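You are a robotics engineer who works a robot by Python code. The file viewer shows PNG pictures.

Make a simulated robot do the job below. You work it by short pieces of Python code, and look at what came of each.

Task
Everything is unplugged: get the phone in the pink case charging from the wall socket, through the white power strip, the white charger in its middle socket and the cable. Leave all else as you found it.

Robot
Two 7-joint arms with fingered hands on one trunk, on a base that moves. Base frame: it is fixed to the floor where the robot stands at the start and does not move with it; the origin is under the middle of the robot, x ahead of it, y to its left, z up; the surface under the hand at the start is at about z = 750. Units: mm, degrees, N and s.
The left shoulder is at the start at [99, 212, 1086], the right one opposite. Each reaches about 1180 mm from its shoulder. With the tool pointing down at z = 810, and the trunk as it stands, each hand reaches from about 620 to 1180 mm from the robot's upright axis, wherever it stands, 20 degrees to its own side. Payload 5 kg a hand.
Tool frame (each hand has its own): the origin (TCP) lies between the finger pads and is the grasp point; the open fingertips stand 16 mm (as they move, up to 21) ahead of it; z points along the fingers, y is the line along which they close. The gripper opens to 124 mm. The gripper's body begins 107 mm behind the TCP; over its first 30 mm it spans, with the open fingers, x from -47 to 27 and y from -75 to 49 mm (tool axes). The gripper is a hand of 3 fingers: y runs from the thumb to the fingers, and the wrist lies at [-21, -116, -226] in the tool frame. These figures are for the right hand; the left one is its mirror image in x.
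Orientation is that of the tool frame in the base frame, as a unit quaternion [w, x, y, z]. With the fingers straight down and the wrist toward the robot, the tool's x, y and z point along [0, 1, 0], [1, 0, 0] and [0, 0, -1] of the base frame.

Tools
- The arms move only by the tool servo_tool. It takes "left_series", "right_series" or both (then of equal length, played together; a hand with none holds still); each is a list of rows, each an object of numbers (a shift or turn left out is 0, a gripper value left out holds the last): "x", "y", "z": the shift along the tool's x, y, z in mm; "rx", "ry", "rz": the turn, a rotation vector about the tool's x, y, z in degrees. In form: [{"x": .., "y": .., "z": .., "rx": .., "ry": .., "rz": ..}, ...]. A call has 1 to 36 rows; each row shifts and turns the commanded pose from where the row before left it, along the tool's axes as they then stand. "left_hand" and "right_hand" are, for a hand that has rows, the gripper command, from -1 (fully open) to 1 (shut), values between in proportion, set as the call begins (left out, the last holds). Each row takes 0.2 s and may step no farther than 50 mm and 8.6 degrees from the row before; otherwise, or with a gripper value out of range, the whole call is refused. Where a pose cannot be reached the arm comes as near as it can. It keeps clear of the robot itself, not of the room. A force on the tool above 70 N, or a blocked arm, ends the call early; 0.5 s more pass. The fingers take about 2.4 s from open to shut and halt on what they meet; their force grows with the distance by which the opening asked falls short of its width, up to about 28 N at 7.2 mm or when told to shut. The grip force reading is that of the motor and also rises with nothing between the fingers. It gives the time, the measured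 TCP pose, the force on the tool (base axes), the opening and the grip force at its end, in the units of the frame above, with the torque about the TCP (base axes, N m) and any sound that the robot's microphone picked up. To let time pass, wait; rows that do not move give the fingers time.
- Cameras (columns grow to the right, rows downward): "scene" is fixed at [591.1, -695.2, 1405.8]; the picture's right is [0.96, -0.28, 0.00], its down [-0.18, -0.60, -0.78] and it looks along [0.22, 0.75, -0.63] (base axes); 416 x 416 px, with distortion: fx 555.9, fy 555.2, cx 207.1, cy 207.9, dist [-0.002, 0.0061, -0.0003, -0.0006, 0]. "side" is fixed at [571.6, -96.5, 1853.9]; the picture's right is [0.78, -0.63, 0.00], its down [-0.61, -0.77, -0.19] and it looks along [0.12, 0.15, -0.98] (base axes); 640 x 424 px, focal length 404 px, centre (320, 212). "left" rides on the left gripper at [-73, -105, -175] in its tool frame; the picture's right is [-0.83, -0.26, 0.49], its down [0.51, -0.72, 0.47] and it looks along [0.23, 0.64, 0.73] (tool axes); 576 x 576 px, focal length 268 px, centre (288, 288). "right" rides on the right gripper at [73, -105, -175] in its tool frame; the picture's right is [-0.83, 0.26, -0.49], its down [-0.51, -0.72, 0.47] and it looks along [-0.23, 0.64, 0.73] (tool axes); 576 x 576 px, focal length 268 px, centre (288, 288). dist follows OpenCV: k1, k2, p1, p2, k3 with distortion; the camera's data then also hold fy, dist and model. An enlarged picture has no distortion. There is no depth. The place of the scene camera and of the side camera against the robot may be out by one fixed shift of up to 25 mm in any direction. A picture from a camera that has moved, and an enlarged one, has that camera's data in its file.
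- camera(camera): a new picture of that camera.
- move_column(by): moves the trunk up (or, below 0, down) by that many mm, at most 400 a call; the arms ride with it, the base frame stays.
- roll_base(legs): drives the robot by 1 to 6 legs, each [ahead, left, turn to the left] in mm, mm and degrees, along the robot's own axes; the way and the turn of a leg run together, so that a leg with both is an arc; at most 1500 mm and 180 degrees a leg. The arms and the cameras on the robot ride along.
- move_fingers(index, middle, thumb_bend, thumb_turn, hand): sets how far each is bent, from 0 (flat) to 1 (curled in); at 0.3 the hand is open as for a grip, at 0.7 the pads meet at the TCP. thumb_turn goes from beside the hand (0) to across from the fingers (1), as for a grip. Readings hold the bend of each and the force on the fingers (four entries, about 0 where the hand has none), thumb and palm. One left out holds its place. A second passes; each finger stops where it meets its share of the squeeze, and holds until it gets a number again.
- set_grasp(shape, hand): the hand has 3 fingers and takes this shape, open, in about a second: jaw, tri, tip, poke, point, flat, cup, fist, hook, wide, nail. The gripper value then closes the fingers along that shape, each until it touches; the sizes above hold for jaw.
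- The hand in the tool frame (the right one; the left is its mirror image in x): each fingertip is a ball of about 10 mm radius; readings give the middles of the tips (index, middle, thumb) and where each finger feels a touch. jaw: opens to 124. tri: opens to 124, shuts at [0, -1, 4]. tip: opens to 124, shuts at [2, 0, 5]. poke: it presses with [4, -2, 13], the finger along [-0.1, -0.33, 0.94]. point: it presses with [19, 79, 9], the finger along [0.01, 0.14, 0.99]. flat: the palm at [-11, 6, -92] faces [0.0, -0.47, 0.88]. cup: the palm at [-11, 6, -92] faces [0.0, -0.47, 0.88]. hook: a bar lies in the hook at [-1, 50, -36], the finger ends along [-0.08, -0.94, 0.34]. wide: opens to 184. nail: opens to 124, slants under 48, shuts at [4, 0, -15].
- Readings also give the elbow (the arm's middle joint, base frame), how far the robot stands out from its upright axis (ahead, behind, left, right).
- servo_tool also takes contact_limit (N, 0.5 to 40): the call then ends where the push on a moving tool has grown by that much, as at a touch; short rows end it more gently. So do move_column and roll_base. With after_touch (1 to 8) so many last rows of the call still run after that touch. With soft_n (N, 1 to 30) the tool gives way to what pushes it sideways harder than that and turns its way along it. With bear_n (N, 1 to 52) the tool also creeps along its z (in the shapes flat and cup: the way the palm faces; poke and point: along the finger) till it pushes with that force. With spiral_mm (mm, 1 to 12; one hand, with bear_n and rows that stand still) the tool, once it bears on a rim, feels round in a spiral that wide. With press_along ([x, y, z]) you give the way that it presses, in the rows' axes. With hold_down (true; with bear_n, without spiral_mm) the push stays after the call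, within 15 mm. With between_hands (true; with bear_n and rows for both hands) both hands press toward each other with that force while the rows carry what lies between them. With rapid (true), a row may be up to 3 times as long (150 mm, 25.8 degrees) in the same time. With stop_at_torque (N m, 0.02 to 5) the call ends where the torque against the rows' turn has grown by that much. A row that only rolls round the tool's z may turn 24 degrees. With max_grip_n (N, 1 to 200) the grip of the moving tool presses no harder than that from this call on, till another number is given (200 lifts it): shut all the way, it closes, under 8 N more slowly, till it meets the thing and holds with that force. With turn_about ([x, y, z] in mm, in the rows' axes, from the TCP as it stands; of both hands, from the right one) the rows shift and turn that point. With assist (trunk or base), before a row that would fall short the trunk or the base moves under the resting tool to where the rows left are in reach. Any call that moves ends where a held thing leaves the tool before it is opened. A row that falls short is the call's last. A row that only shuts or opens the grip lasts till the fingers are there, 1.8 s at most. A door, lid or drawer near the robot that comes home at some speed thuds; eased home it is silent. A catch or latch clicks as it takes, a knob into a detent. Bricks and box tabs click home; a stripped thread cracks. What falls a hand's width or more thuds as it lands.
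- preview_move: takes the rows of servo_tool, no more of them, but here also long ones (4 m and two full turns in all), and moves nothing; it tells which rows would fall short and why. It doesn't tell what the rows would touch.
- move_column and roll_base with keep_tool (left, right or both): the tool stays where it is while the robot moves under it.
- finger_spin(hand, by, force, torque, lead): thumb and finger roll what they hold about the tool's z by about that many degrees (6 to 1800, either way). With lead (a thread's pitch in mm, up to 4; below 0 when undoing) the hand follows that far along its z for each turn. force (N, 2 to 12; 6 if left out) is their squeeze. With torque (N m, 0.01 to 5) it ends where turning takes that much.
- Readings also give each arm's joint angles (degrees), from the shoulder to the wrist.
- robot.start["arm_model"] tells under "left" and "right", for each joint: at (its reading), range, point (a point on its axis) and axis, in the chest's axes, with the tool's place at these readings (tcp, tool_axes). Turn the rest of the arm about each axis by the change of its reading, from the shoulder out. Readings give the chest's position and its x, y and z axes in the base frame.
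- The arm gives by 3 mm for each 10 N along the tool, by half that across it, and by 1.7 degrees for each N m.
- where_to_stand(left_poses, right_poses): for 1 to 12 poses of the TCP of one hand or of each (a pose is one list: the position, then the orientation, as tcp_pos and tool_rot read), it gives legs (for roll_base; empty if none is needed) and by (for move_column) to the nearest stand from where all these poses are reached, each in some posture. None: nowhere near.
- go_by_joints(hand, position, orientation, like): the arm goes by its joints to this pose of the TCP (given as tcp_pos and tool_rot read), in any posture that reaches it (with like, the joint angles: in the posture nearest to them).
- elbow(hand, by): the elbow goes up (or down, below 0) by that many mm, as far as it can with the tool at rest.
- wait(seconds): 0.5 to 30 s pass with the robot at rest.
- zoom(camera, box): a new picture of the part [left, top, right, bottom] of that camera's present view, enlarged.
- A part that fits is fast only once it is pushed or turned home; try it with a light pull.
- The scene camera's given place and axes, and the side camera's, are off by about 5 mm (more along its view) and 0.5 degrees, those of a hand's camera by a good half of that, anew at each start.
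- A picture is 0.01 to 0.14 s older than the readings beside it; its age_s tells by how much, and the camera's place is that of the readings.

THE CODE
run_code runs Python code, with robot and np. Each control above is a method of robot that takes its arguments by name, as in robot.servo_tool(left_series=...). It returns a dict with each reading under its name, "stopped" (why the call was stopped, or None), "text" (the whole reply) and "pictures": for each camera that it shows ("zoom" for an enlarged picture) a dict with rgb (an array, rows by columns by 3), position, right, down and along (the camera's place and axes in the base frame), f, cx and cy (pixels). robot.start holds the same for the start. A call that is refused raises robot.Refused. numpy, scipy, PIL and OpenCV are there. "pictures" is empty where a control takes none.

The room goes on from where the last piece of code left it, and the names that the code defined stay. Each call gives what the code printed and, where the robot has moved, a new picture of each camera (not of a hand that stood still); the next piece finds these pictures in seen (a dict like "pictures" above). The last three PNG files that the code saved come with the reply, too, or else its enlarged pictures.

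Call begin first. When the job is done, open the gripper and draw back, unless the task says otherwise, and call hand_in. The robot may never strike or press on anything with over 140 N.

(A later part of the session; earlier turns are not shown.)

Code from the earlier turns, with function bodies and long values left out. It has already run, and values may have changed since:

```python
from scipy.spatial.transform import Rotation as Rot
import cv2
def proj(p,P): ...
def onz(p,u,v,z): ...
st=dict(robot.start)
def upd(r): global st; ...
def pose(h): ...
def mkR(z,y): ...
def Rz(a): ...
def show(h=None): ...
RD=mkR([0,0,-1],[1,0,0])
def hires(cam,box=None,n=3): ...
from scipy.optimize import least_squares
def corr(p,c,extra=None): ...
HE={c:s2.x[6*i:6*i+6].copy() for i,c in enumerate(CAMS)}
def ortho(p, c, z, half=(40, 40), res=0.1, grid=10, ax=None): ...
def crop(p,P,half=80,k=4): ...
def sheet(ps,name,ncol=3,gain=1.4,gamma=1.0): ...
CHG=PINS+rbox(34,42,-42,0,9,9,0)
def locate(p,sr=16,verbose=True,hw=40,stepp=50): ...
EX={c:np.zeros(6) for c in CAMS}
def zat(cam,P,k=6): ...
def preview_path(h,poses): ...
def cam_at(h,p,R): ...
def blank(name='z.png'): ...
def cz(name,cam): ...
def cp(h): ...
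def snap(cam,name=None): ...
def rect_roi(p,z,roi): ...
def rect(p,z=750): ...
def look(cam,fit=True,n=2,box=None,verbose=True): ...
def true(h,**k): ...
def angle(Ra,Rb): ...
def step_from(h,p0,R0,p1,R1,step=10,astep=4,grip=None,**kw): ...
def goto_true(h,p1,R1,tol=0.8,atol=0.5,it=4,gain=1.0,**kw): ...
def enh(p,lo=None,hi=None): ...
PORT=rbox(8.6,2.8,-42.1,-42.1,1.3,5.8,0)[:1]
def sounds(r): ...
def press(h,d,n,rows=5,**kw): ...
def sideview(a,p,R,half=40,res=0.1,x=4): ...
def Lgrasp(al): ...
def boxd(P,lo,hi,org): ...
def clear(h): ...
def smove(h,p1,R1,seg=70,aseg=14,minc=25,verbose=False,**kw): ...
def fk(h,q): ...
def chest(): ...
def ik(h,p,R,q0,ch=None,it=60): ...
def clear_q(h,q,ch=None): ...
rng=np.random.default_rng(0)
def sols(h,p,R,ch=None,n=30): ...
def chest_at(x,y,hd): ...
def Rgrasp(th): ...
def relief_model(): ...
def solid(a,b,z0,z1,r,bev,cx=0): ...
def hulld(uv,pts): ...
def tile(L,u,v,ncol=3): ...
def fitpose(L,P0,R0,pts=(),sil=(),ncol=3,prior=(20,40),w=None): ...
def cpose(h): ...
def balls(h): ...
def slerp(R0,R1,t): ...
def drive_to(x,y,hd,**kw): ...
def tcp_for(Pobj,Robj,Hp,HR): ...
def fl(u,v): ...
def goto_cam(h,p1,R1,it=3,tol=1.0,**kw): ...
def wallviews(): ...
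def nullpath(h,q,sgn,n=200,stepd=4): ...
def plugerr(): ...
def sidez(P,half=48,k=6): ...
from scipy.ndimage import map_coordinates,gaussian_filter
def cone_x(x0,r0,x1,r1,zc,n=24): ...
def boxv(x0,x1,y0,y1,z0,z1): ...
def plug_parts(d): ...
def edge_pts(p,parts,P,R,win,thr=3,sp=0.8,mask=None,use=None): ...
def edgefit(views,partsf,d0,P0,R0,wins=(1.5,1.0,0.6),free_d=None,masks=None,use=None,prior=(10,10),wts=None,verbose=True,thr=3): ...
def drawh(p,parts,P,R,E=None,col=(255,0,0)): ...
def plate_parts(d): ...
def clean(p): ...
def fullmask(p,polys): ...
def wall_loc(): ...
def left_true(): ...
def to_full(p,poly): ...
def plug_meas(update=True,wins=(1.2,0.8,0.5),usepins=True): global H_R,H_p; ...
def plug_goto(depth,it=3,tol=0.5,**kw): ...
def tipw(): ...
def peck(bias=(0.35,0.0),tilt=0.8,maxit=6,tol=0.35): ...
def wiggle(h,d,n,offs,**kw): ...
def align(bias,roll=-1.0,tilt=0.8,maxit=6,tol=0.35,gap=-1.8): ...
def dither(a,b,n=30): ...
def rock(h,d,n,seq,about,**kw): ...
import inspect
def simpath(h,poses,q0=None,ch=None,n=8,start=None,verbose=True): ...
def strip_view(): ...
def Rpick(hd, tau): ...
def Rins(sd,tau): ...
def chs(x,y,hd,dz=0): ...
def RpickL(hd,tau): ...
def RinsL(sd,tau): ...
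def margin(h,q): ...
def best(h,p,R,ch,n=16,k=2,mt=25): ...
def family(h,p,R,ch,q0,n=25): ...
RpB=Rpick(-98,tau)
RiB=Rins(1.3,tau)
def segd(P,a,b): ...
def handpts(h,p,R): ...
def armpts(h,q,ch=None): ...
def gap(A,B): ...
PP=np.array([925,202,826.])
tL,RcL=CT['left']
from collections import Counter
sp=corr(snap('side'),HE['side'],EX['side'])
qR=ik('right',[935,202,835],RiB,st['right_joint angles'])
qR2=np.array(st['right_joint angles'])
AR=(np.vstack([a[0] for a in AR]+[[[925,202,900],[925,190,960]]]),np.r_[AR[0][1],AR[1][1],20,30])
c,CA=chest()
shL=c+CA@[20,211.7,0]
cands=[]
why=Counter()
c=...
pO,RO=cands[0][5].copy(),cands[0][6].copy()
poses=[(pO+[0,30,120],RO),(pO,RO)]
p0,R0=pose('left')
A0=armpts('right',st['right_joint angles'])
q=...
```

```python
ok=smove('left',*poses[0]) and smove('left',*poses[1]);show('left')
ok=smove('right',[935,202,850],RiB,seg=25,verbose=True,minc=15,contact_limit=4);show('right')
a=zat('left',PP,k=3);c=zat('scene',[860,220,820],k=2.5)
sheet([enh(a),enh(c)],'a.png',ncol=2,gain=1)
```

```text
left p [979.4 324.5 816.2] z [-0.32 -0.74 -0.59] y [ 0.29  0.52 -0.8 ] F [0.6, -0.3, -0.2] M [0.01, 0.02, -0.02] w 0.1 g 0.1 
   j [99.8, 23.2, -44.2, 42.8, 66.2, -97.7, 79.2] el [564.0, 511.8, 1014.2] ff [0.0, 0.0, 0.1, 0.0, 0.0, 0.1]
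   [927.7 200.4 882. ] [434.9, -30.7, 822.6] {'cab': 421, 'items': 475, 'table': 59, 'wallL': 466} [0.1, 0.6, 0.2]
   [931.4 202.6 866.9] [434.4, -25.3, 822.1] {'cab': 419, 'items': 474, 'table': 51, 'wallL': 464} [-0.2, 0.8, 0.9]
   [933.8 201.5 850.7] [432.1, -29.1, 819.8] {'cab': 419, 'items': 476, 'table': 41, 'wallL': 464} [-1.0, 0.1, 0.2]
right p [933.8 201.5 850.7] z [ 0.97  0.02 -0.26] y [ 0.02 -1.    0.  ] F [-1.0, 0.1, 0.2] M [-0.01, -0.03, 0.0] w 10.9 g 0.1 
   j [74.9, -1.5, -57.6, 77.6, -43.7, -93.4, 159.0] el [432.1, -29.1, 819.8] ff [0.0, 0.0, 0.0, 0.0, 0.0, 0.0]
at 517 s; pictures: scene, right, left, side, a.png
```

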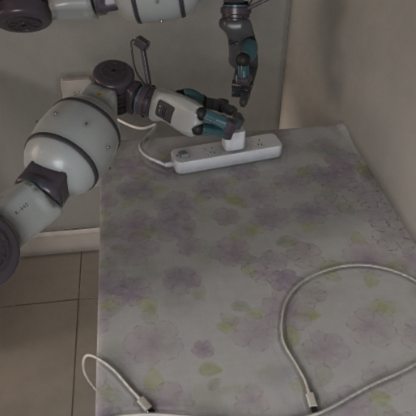

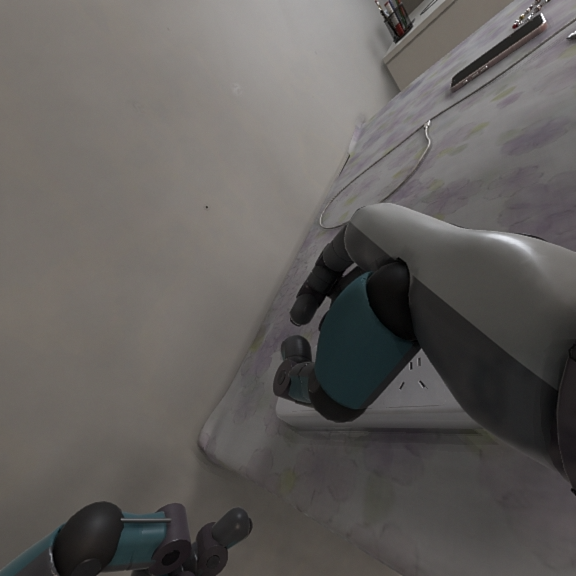

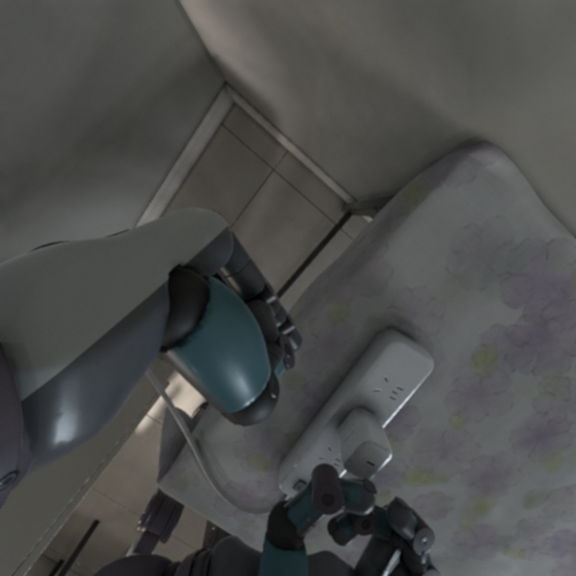

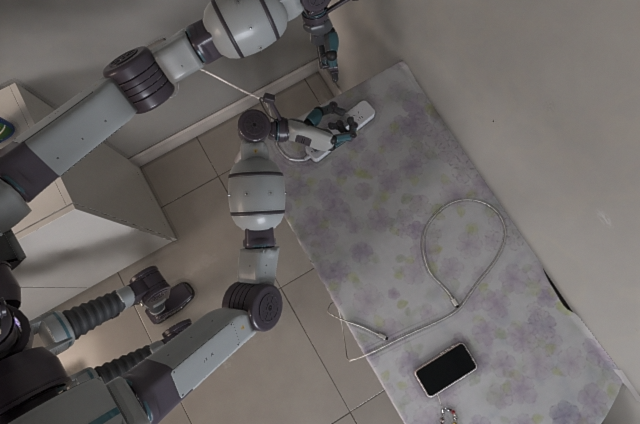

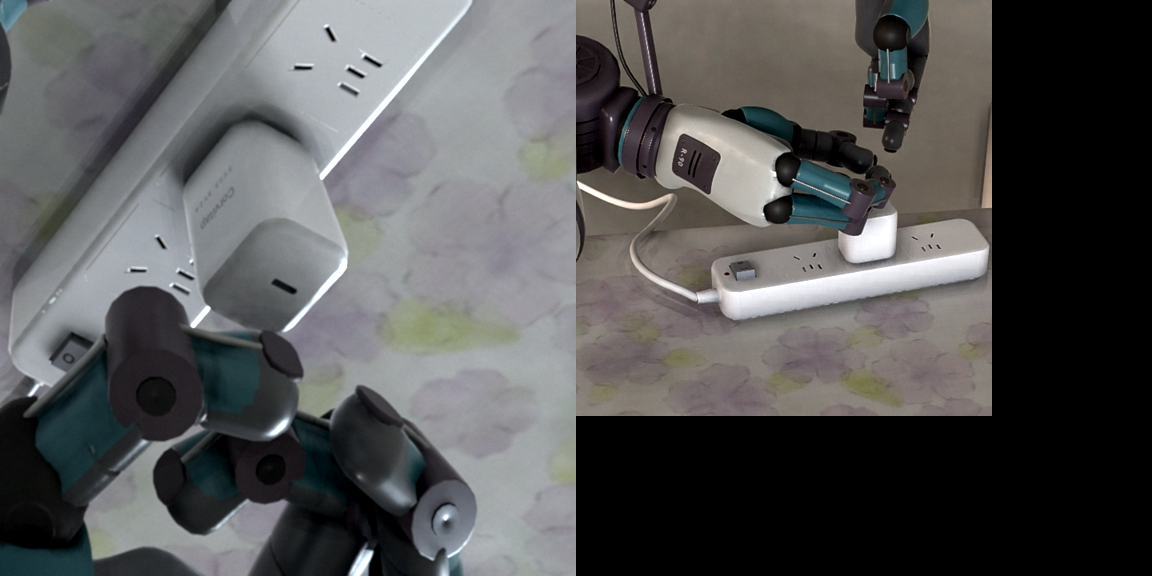

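```python
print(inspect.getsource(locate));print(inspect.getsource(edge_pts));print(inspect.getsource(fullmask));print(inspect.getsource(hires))
print([np.round(l.min(0),1).tolist()+np.round(l.max(0),1).tolist() for l in CHG[:2]],[np.round(l.min(0),1).tolist()+np.round(l.max(0),1).tolist() for l in PORT[:2]])
v=look('left');print(EX['left'])
v=look('right');print(EX['right'])
```

```text
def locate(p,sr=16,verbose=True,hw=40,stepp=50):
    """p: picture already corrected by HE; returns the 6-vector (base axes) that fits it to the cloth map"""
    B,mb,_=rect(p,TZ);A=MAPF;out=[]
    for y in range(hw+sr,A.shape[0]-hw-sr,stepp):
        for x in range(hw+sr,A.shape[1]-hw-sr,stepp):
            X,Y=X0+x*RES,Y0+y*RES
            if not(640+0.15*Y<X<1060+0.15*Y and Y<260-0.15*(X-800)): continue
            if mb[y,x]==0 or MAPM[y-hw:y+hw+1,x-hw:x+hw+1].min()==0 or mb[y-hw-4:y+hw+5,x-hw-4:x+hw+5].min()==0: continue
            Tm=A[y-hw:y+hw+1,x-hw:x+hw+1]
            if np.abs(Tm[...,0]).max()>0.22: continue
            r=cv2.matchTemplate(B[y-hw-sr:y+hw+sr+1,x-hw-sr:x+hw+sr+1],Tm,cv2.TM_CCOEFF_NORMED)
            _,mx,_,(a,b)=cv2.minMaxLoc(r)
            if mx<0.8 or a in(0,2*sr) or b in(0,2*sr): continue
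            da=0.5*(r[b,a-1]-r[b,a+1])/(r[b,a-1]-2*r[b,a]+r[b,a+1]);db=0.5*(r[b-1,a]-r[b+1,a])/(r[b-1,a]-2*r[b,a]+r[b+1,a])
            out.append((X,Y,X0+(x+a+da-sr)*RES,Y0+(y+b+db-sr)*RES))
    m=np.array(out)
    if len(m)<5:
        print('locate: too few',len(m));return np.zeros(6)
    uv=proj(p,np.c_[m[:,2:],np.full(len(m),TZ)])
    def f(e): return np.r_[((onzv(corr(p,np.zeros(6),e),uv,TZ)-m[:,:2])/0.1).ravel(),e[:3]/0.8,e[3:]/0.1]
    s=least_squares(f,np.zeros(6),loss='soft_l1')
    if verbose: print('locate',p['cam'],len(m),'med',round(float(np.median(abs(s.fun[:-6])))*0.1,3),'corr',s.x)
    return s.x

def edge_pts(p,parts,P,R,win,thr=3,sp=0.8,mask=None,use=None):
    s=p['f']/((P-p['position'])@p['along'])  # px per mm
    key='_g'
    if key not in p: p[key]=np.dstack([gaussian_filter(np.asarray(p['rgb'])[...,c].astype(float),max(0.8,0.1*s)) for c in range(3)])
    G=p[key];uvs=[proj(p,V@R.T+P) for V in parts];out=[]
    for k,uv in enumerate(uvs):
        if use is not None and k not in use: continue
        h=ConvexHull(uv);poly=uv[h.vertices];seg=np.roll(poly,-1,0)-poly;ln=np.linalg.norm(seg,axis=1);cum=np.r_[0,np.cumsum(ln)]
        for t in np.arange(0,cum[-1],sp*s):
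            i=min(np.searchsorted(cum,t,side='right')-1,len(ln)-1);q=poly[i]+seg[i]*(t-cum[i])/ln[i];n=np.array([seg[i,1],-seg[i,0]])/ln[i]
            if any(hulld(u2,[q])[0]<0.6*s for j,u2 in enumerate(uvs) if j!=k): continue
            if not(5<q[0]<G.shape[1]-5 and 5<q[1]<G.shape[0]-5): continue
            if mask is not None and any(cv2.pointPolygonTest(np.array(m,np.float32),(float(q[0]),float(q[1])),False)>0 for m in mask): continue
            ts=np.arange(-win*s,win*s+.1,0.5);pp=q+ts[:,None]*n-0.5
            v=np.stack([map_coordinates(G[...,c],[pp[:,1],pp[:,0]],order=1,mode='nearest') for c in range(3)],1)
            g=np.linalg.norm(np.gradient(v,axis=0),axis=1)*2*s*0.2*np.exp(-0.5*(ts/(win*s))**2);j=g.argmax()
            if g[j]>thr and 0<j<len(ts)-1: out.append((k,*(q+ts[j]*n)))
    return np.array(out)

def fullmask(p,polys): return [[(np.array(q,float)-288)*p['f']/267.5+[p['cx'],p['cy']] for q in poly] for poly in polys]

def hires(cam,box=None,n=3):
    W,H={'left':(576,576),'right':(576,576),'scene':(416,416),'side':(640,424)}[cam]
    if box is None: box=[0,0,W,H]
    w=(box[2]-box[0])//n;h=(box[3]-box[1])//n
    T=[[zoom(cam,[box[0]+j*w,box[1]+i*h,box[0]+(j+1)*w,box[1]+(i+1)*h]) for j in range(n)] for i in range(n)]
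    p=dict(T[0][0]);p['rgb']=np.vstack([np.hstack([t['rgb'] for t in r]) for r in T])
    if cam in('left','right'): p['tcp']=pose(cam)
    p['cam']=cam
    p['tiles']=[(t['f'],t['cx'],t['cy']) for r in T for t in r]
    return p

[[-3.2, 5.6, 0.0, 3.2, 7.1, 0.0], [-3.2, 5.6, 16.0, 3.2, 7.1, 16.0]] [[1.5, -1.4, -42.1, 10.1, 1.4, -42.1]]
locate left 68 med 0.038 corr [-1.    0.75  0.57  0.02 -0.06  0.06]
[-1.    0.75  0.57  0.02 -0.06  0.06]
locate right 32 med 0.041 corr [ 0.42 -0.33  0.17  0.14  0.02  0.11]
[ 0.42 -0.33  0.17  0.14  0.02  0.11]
at 517 s; pictures: 1476_zoom.png, 1477_zoom.png, 1478_zoom.png
```

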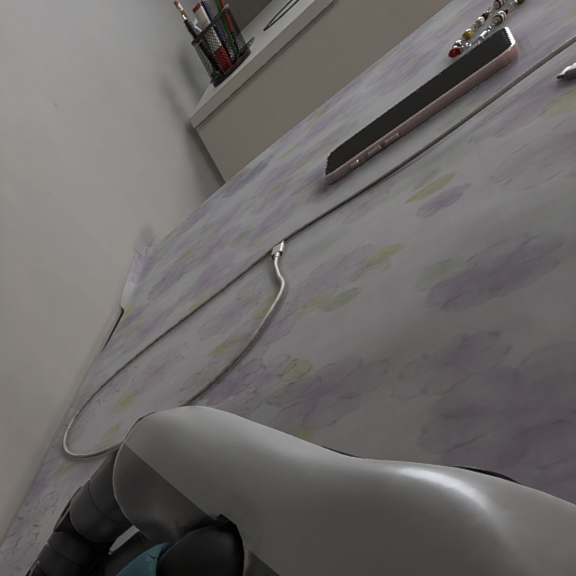

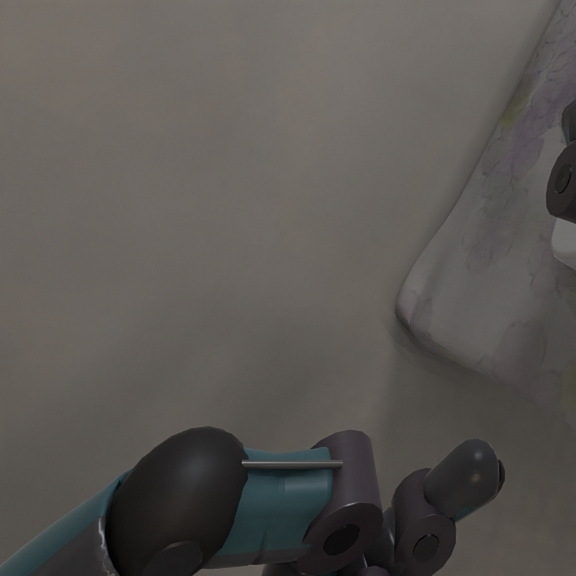

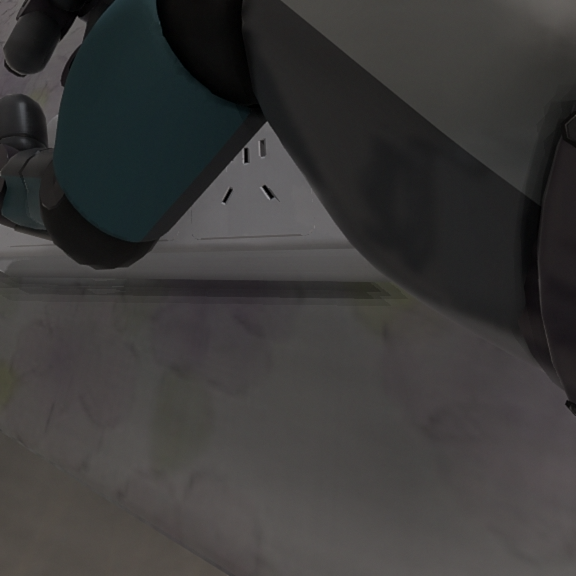

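```python
def darkblob(p,c,z,half=8,res=0.04):
    o=ortho(p,c,z,half=(half,half),res=res,grid=0);g=cv2.cvtColor(o,cv2.COLOR_RGB2GRAY).astype(float)
    g=gaussian_filter(g,2);thr=(np.median(g)+np.percentile(g,2))/2
    n,lab,stt,cen=cv2.connectedComponentsWithStats((g<thr).astype(np.uint8))
    k=1+np.argmin([np.linalg.norm(cen[i]-g.shape[0]/2)+(1e3 if stt[i,4]*res*res<4 else 0) for i in range(1,n)])
    v,u=np.nonzero(lab==k);P=np.c_[c[0]+half-(v+.5)*res,c[1]+half-(u+.5)*res]
    m=P.mean(0);w,V=np.linalg.eigh(np.cov(P.T));d=V[:,1]*np.sign(V[1,1])
    return np.r_[m,z],np.degrees(np.arctan2(-d[0],d[1])),np.sqrt(12*w),o
a=zat('left',[925,202,822.5],k=6)
pc,ang,sz,o=darkblob(a,[925,202],822.5);print(pc,ang,sz)
o2=ortho(a,[925,202],822.5,half=(28,28),res=0.1)
sheet([enh(a),o2,o],'a.png',gain=1)
```

```text
[923.86 200.76 822.5 ] 0.8864941562260555 [2.32 7.92]
at 517 s; pictures: a.png
```

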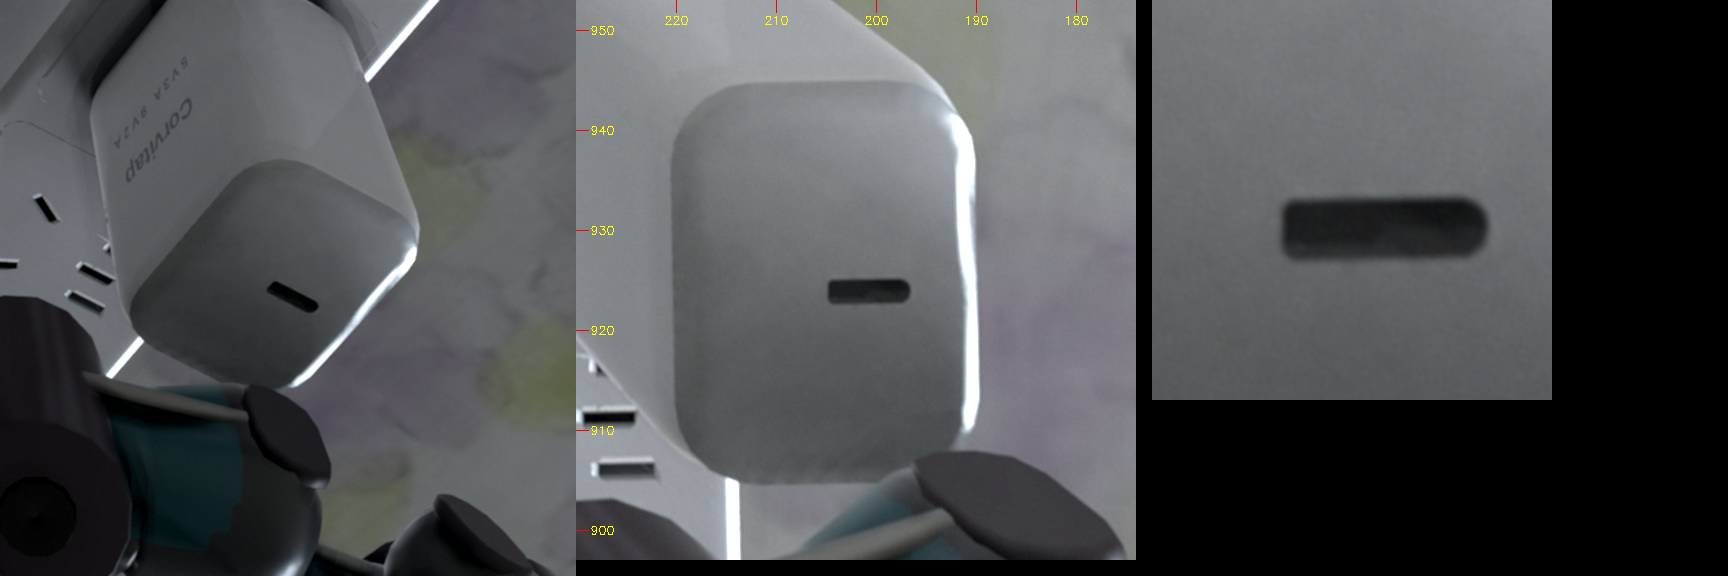

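```python
PC=np.array([923.8,200.7,822.5]);SD=0.9;RiB=Rins(SD,15)
Pg=np.array([4,-1,-7.5]);pf=PC+[0,0,12.5]-RiB@Pg;print(pf)
p,R=goto_true('right',pf+[0,0,12],RiB,it=2)
r=step_from('right',p,R,pf,RiB,step=2,contact_limit=1.5);show('right');print(clear('right'),true('right',verbose=False)[0]-pf)
a=zat('left',PC+[-15,0,5],k=3.5);c=zat('scene',[880,200,815],k=4);d=zat('side',[880,200,815],k=6)
sheet([enh(a),enh(c),enh(d)],'a.png',ncol=3,gain=1)
```

```text
[930.02 199.8  829.2 ]
  right err [-4.3  -2.44 -8.24] 0.24
  right err [ 0.66 -1.72 -0.8 ] 0.28
  right err [-0.58 -0.24  0.67] 0.25
right p [929.5 199.  828.3] z [ 0.96  0.01 -0.26] y [ 0.01 -1.   -0.  ] F [-0.1, -0.2, -0.3] M [-0.01, 0.01, 0.05] w 10.9 g 0.2 
   j [73.6, -1.6, -57.5, 76.8, -44.4, -93.0, 160.1] el [428.1, -28.6, 812.2] ff [0.1, 0.0, 0.1, 0.0, 0.1, 0.1]
{'cab': 415, 'items': 473, 'table': 27, 'wallL': 466} [ 0.07 -0.24 -0.19]
at 520 s; pictures: scene, right, side, a.png
```

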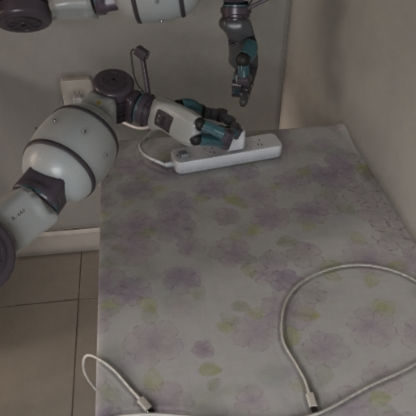

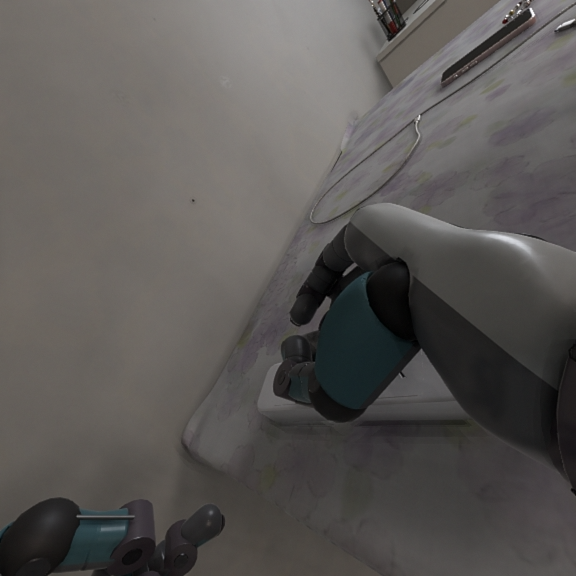

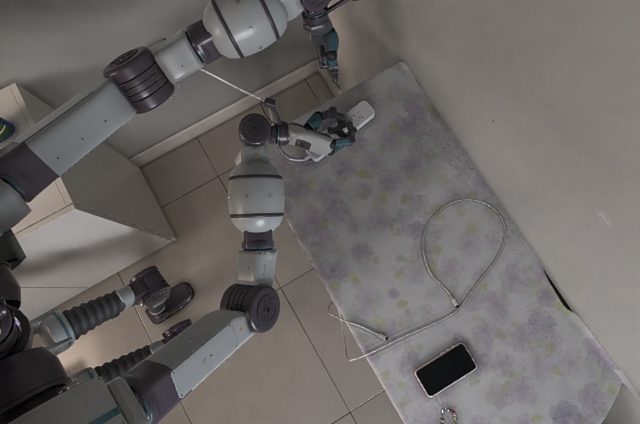

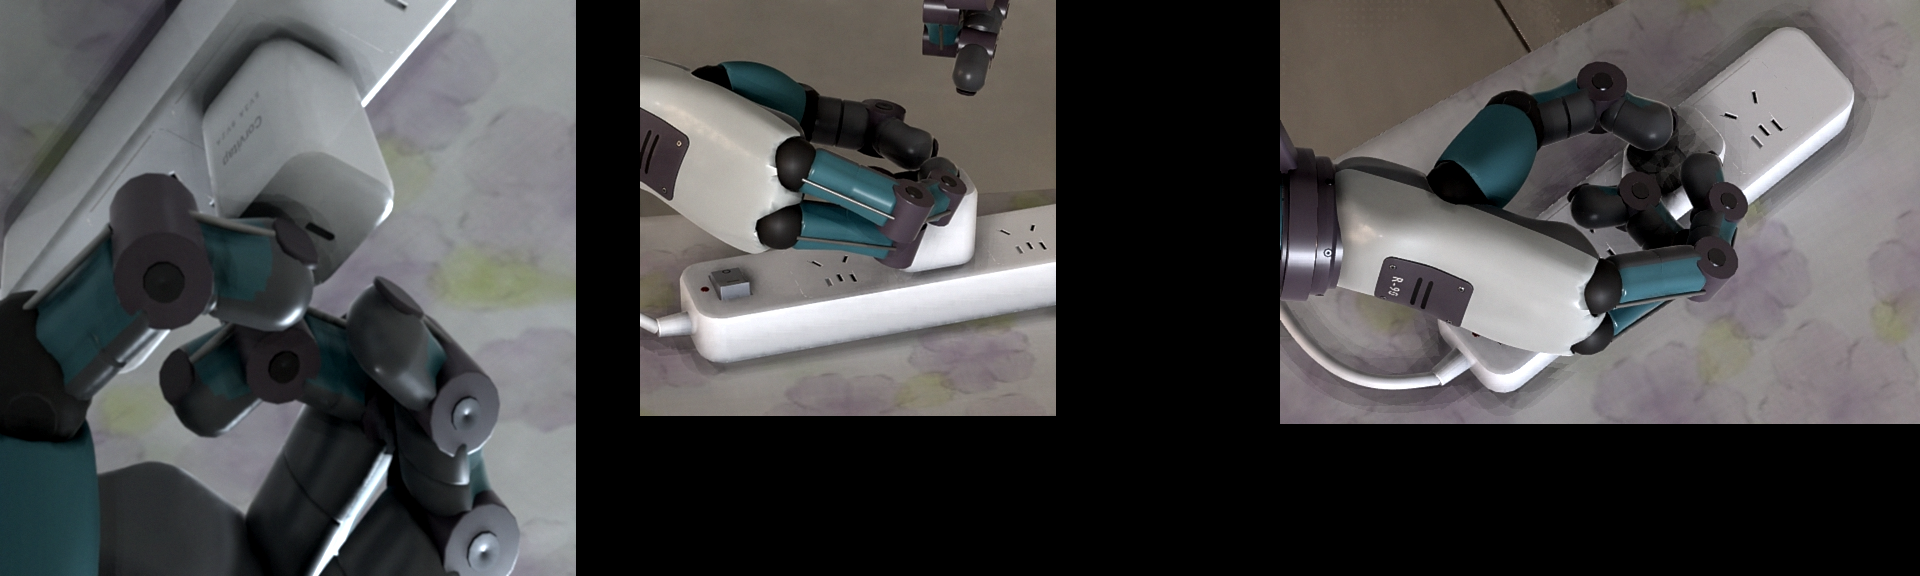

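```python
ok=smove('right',[925,202,900],RiB,seg=40,minc=15)
ok=ok and smove('right',[860,-80,930],slerp(RpB,RiB,0.35))
ok=ok and smove('right',[868,-380,830],RpB);show('right')
v=look('right')
B0=np.array([848,-352,753.])
a=zat('right',B0,k=5)
s=zat('side',PC,k=6);print(darkblob(s,PC[:2],822.5)[:3]);s2=zat('scene',PC,k=6);print(darkblob(s2,PC[:2],822.5)[:3])
sheet([enh(a),ortho(a,B0,753,half=(28,28),res=0.1)],'a.png',gain=1)
```

```text
right p [ 867.6 -381.1  830.1] z [-0.04 -0.26 -0.97] y [ 0.99 -0.15 -0.  ] F [1.2, -1.5, 0.4] M [-0.03, -0.02, 0.02] w 10.9 g 0.1 
   j [90.3, 55.0, -54.7, 84.9, 42.0, -69.2, 26.4] el [331.1, -437.8, 1018.1] ff [0.0, 0.0, 0.0, 0.0, 0.0, 0.0]
locate right 75 med 0.046 corr [ 0.03  0.08 -0.6  -0.04  0.07 -0.01]
(array([923.22, 200.02, 822.5 ]), np.float64(1.0896847599852966), array([2.27, 7.91]))
(array([922.5 , 199.43, 822.5 ]), np.float64(1.5788769111891354), array([2.33, 7.84]))
at 536 s; pictures: scene, right, side, a.png
```

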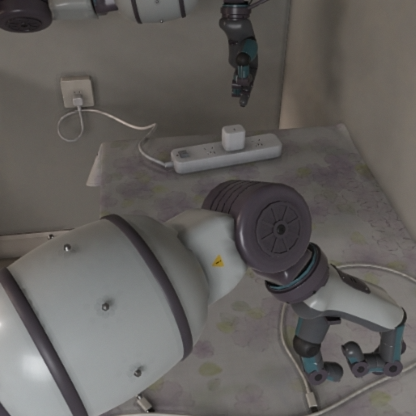

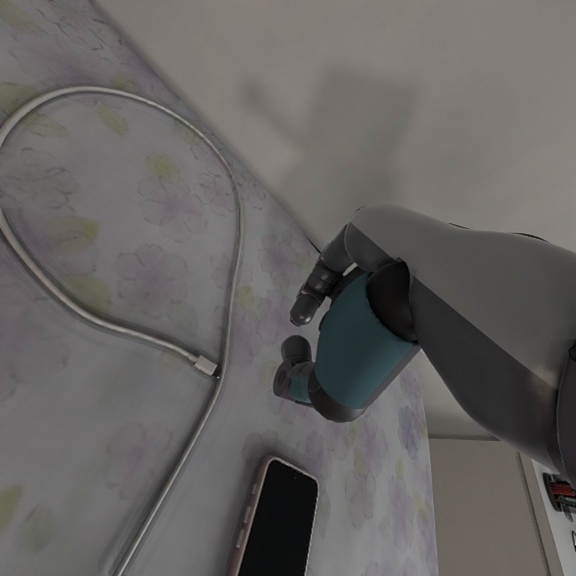

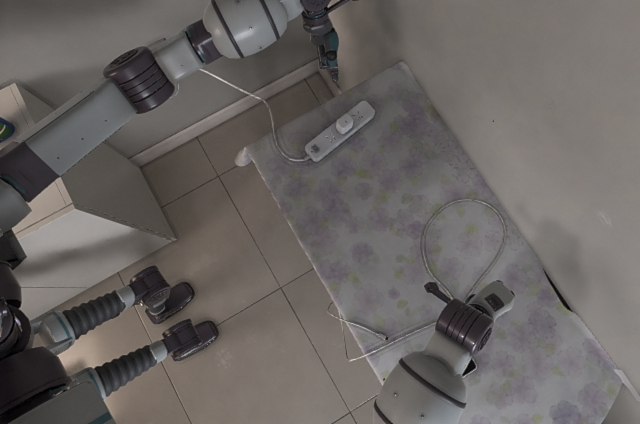

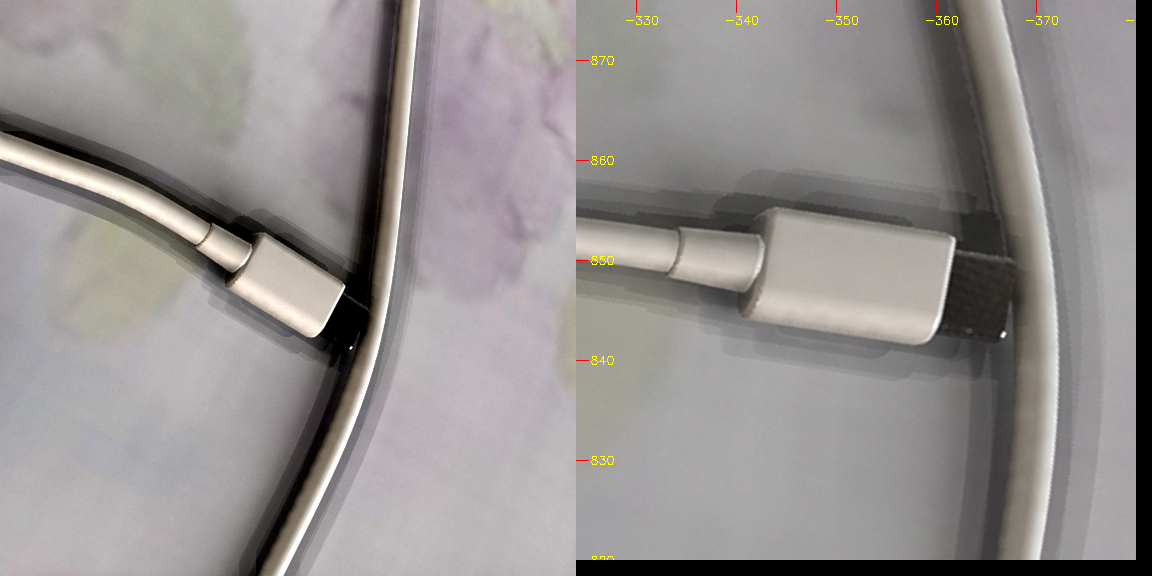

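```python
PC=np.array([923.4,200.25,822.0])
VB=[clean(enh(crop(zat('right',B0,k=6),B0,half=150,k=2)))]
for p_,R_ in (([790,-430,790],Rz(-25)@RD),([930,-420,800],Rz(5)@RD)):
    smove('right',p_,R_);look('right',verbose=False)
    VB.append(clean(enh(crop(zat('right',B0,k=6),B0,half=150,k=2))));print(VB[-1]['position'])
def ring(a,b,r,z,n=7):
    pts=[]
    for sx,sy,a0 in[(1,1,0),(-1,1,90),(-1,-1,180),(1,-1,270)]:
        for t in np.radians(np.linspace(a0,a0+90,n)): pts.append((sx*(a/2-r)+r*np.cos(t),sy*(b/2-r)+r*np.sin(t),z))
    return np.array(pts)
def usb_parts(d):
    W,Tn,L,r,mw,mt,ml,rl,r0,r1=d;bv=0.5;r=min(r,Tn/2)
    body=np.vstack([ring(W-2*e,Tn-2*e,max(r-e,.1),z) for z,e in((-L,bv),(-L+bv,0),(-bv,0),(0,bv))])
    met=np.vstack([ring(mw,mt,mt/2*0.98,z) for z in(0,ml)])
    rel_=np.vstack([ring(2*r0,2*r0,r0,-L),ring(2*r1,2*r1,r1,-L-rl)])
    return [body,met,rel_]
def Rcon(hd):
    a=Rz(hd)@[1,0,0];return mkR(a,[0,0,1])
dusb=np.array([11.5,6,19,2.5,8.25,2.4,6.6,8.3,2.9,2.3])
PB=np.array([847,-360.5,753.]);RB=Rcon(-98.5)
PB,RB,dusb,E=edgefit(VB,usb_parts,dusb,PB,RB,wins=(1.5,1.0,0.6,0.4),free_d=[0,1,2,3,6,8,9],prior=(3,3))
print(PB,RB,dusb)
sheet([drawh(v,usb_parts(dusb),PB,RB,e) for v,e in zip(VB,E)]+VB,'a.png',gain=1)
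```

```text
[ 723.42 -318.77  964.47]
[ 818.78 -357.17  971.2 ]
edgefit n [98, 108, 103] med 0.036 dP [-0.28  0.43  0.84] dR [-0.24  4.98  0.01]
[ 846.72 -360.07  753.84] [[ 0.99  0.09 -0.15]
 [-0.15  0.   -0.99]
 [-0.09  1.    0.02]] [10.16  4.99 18.08  0.74  8.25  2.4   7.1   8.3   2.85  2.43]
at 542 s; pictures: scene, right, side, a.png
```

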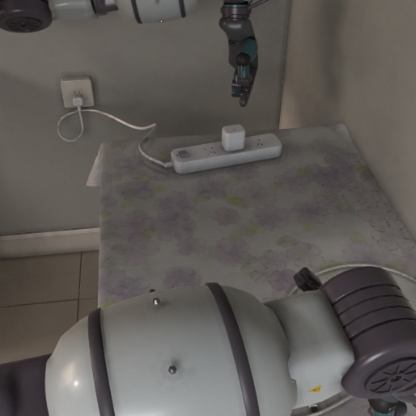

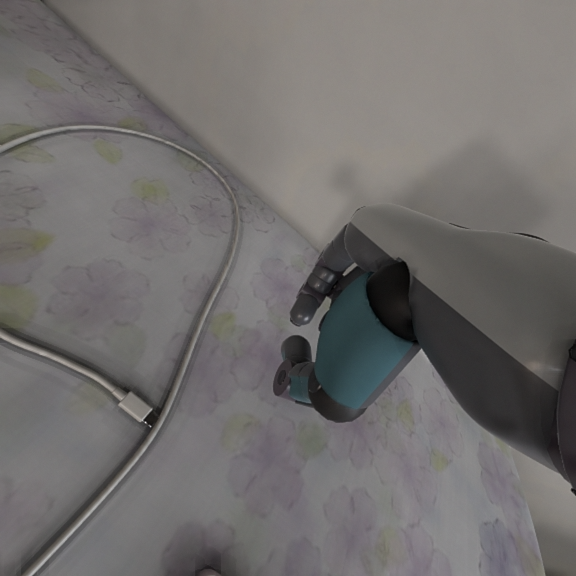

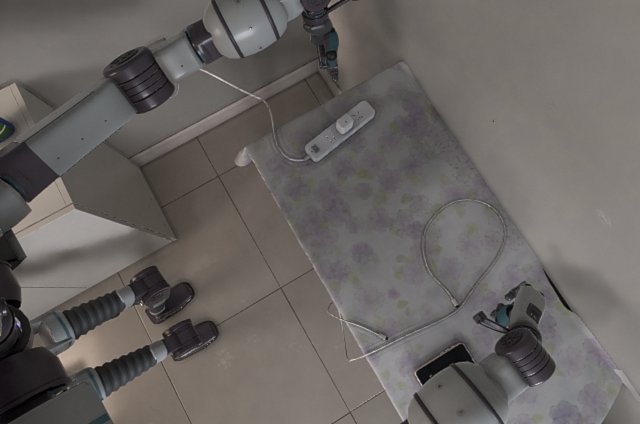

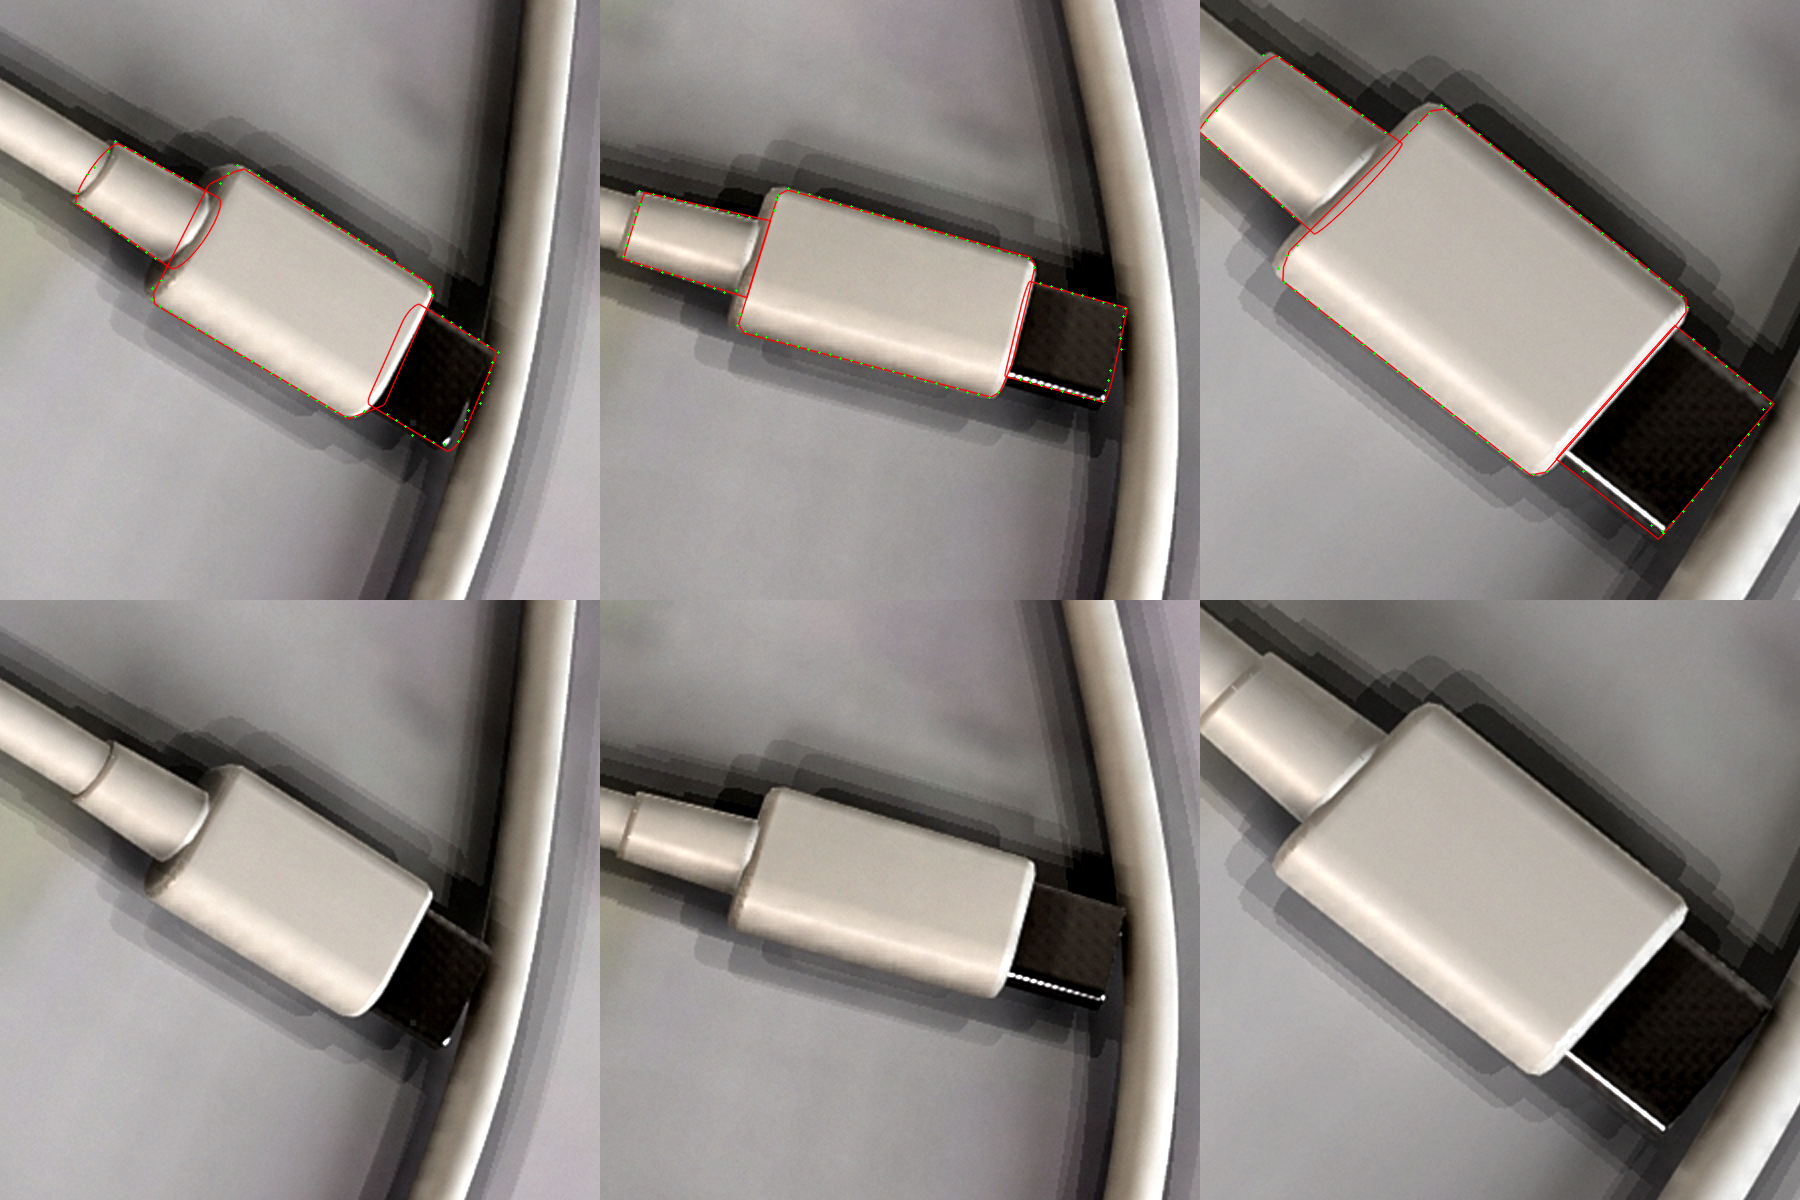

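```python
def fit_flat(V,x,d,free,wins=(1.0,0.6,0.4),masks=None):
    x=np.array(x,float);d=np.array(d,float)
    get=lambda x,d:(np.array([x[0],x[1],749.9+d[1]/2]),Rcon(x[2]))
    for win in wins:
        P,R=get(x,d);E=[edge_pts(p,usb_parts(d),P,R,win,sp=0.5,mask=masks[i] if masks else None) for i,p in enumerate(V)]
        def un(y):
            dd=d.copy();dd[free]+=y[3:];return x+y[:3],dd
        def f(y):
            x1,d1=un(y);P1,R1=get(x1,d1);parts=usb_parts(d1);r=[]
            for p,e in zip(V,E):
                s=p['f']/((P-p['position'])@p['along'])
                for k in np.unique(e[:,0]).astype(int): r.append(hulld(proj(p,parts[k]@R1.T+P1),e[e[:,0]==k,1:])/s)
            return np.concatenate(r+[y[3:]/10])
        s=least_squares(f,np.zeros(3+len(free)),loss='cauchy',f_scale=win/4,max_nfev=25);x,d=un(s.x)
    print('med',np.median(abs(s.fun)),x,d);return *get(x,d),d,E
PB,RB,dusb,E=fit_flat(VB,[846.3,-360.3,-98.6],[11,6.2,19,2,8.25,2.4,6.6,8.3,2.85,2.3],[0,1,2,3,6,7,8,9])
sheet([drawh(v,usb_parts(dusb),PB,RB,e) for v,e in zip(VB,E)],'a.png',gain=1)
```

```text
med 0.044703894133819116 [ 846.78 -360.05  -98.25] [10.63  7.34 18.72  3.07  8.25  2.4   7.13  7.59  2.83  2.44]
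at 542 s; pictures: a.png
```

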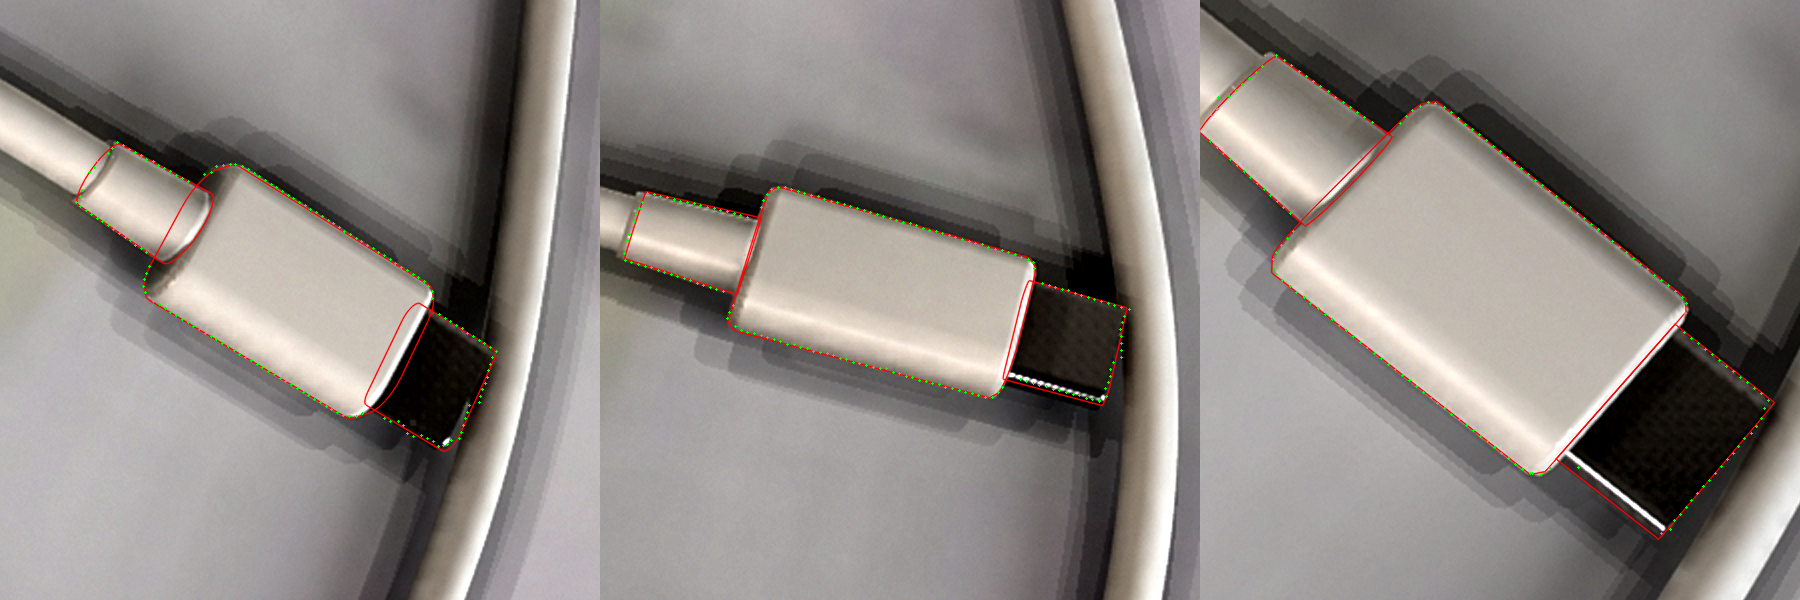

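```python
RpB=Rpick(-98.25,15)
smove('right',[850,-350,800],RpB)
upd(robot.servo_tool(right_series=[{}]*3,right_hand=0.66));ft=np.array(st['right_fingertips']);print(ft,st['right_width'])
mid=(ft[0]+ft[2])/2;Pg=mid+[0,0,7.5];print(Pg)
G=PB-12*RB[:,2];pg=G-RpB@Pg;print(G,pg)
p,R=goto_true('right',pg+[0,0,14],RpB,tol=0.6,it=4,step=8)
a=zat('right',G+[0,0,8],k=4);c=zat('scene',G,k=5)
sheet([enh(a),enh(c)],'a.png',gain=1);show('right')
```

```text
[[  4.2  21.9 -13.5]
 [-12.9  -4.4 -56.5]
 [  1.9 -21.  -15.7]] 18.5
[ 3.05  0.45 -7.1 ]
[ 848.5  -348.18  753.57] [ 847.37 -352.85  747.5 ]
  right err [ -1.87  -3.16 -37.57] 0.35
  right err [-0.13 -1.16 -0.29] 0.22
  right err [-0.67 -0.07  0.96] 0.4
  right err [ 0.58  0.99 -1.5 ] 0.37
  right err [-0.91 -0.22  0.77] 0.46
right p [ 846.5 -350.9  761.6] z [-0.04 -0.25 -0.97] y [ 0.99 -0.15  0.  ] F [0.3, -0.9, -0.3] M [-0.02, -0.03, -0.01] w 18.5 g 0.1 
   j [85.0, 55.0, -56.9, 87.8, 37.6, -65.7, 33.2] el [317.2, -439.9, 995.7] ff [0.0, 0.0, 0.0, 0.1, 0.1, 0.0]
at 548 s; pictures: scene, right, side, a.png
```

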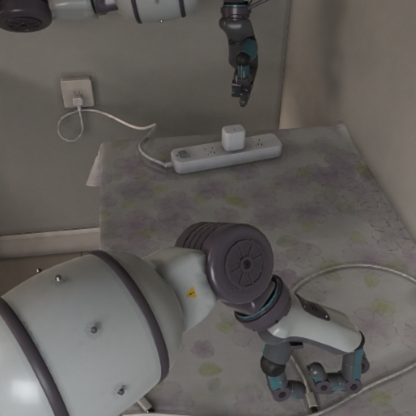

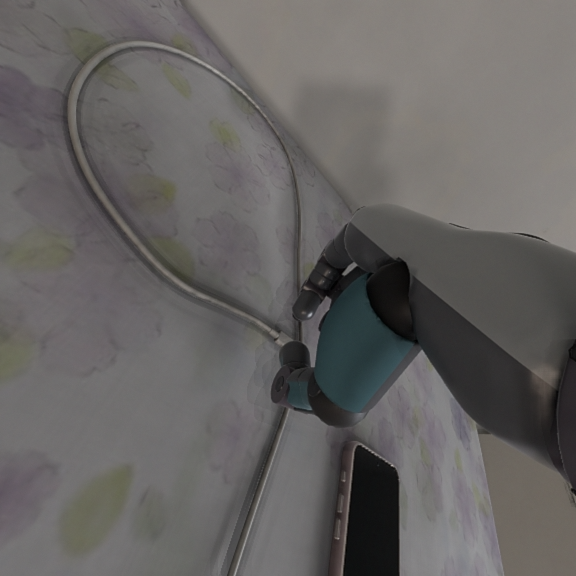

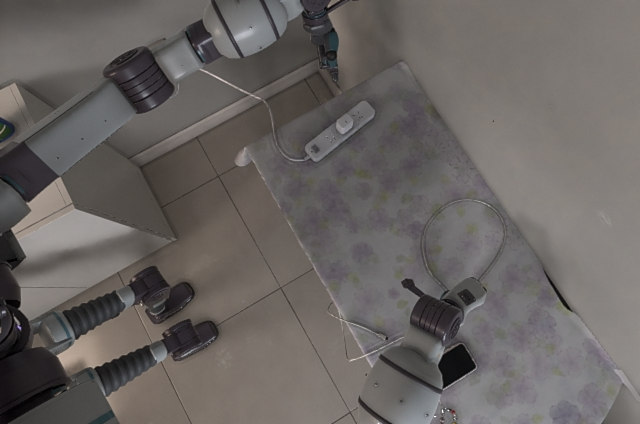

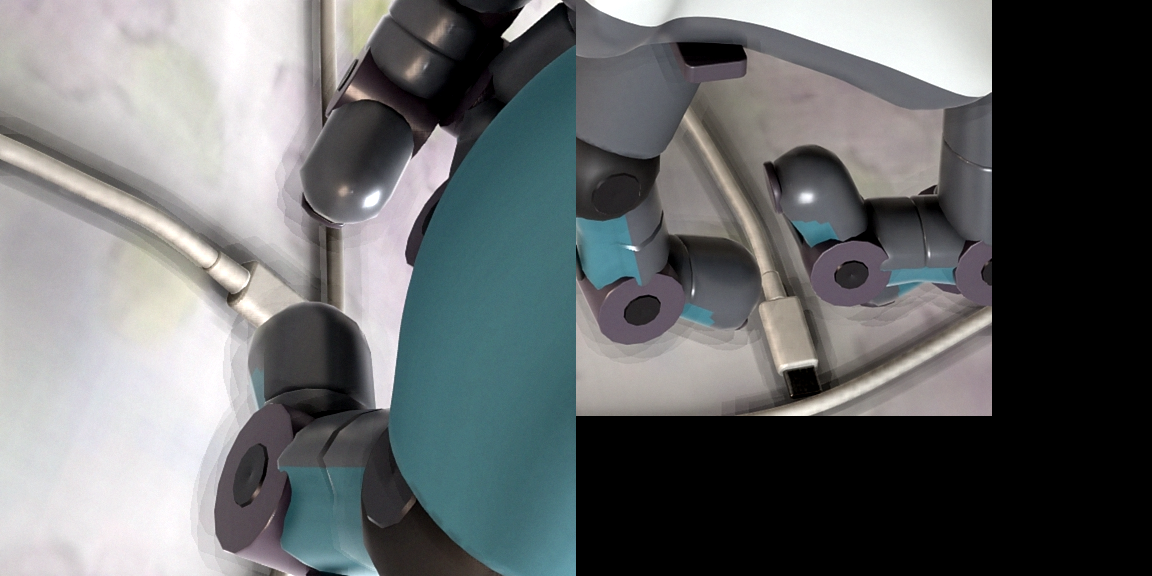

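```python
r=step_from('right',p,R,pg+[0,0,-2],RpB,step=1.5,contact_limit=2);show('right')
p,R=true('right',verbose=False);print(p-pg,st['right_fingertips'],st.get('right_touch'))
ft=np.array(st['right_fingertips']);print(p+ft@R.T)
a=zat('right',G+[0,0,4],k=4);c=zat('scene',G,k=5)
sheet([enh(a),enh(c)],'a.png',gain=1)
```

```text
STOPPED stopped in row 11 (right hand): the force on the tool changed by as much as was asked; the commanded pose now lies on the row's line, as far along as the tool got
right p [ 844.8 -354.2  747.7] z [-0.04 -0.26 -0.97] y [ 0.99 -0.14  0.  ] F [0.1, 0.1, 0.8] M [-0.03, 0.02, 0.05] w 18.8 g 0.2 
   j [84.1, 54.8, -57.1, 87.5, 36.5, -65.1, 33.5] el [316.6, -436.6, 987.5] ff [0.0, 0.0, 0.0, 0.0, 0.1, 0.0]
STOPPED stopped in row 11 (right hand): the force on the tool changed by as much as was asked; the commanded pose now lies on the row's line, as far along as the tool got
[-0.89 -0.58  1.06] [[4.2, 21.9, -13.5], [-12.9, -4.4, -56.5], [1.9, -21.0, -15.7]] [[2.9, 3.5, 5.3], None, [0.8, -5.9, 3.8]]
[[ 869.22 -349.15  760.56]
 [ 842.29 -350.57  806.46]
 [ 826.53 -344.5   763.17]]
at 551 s; pictures: scene, right, side, a.png
```

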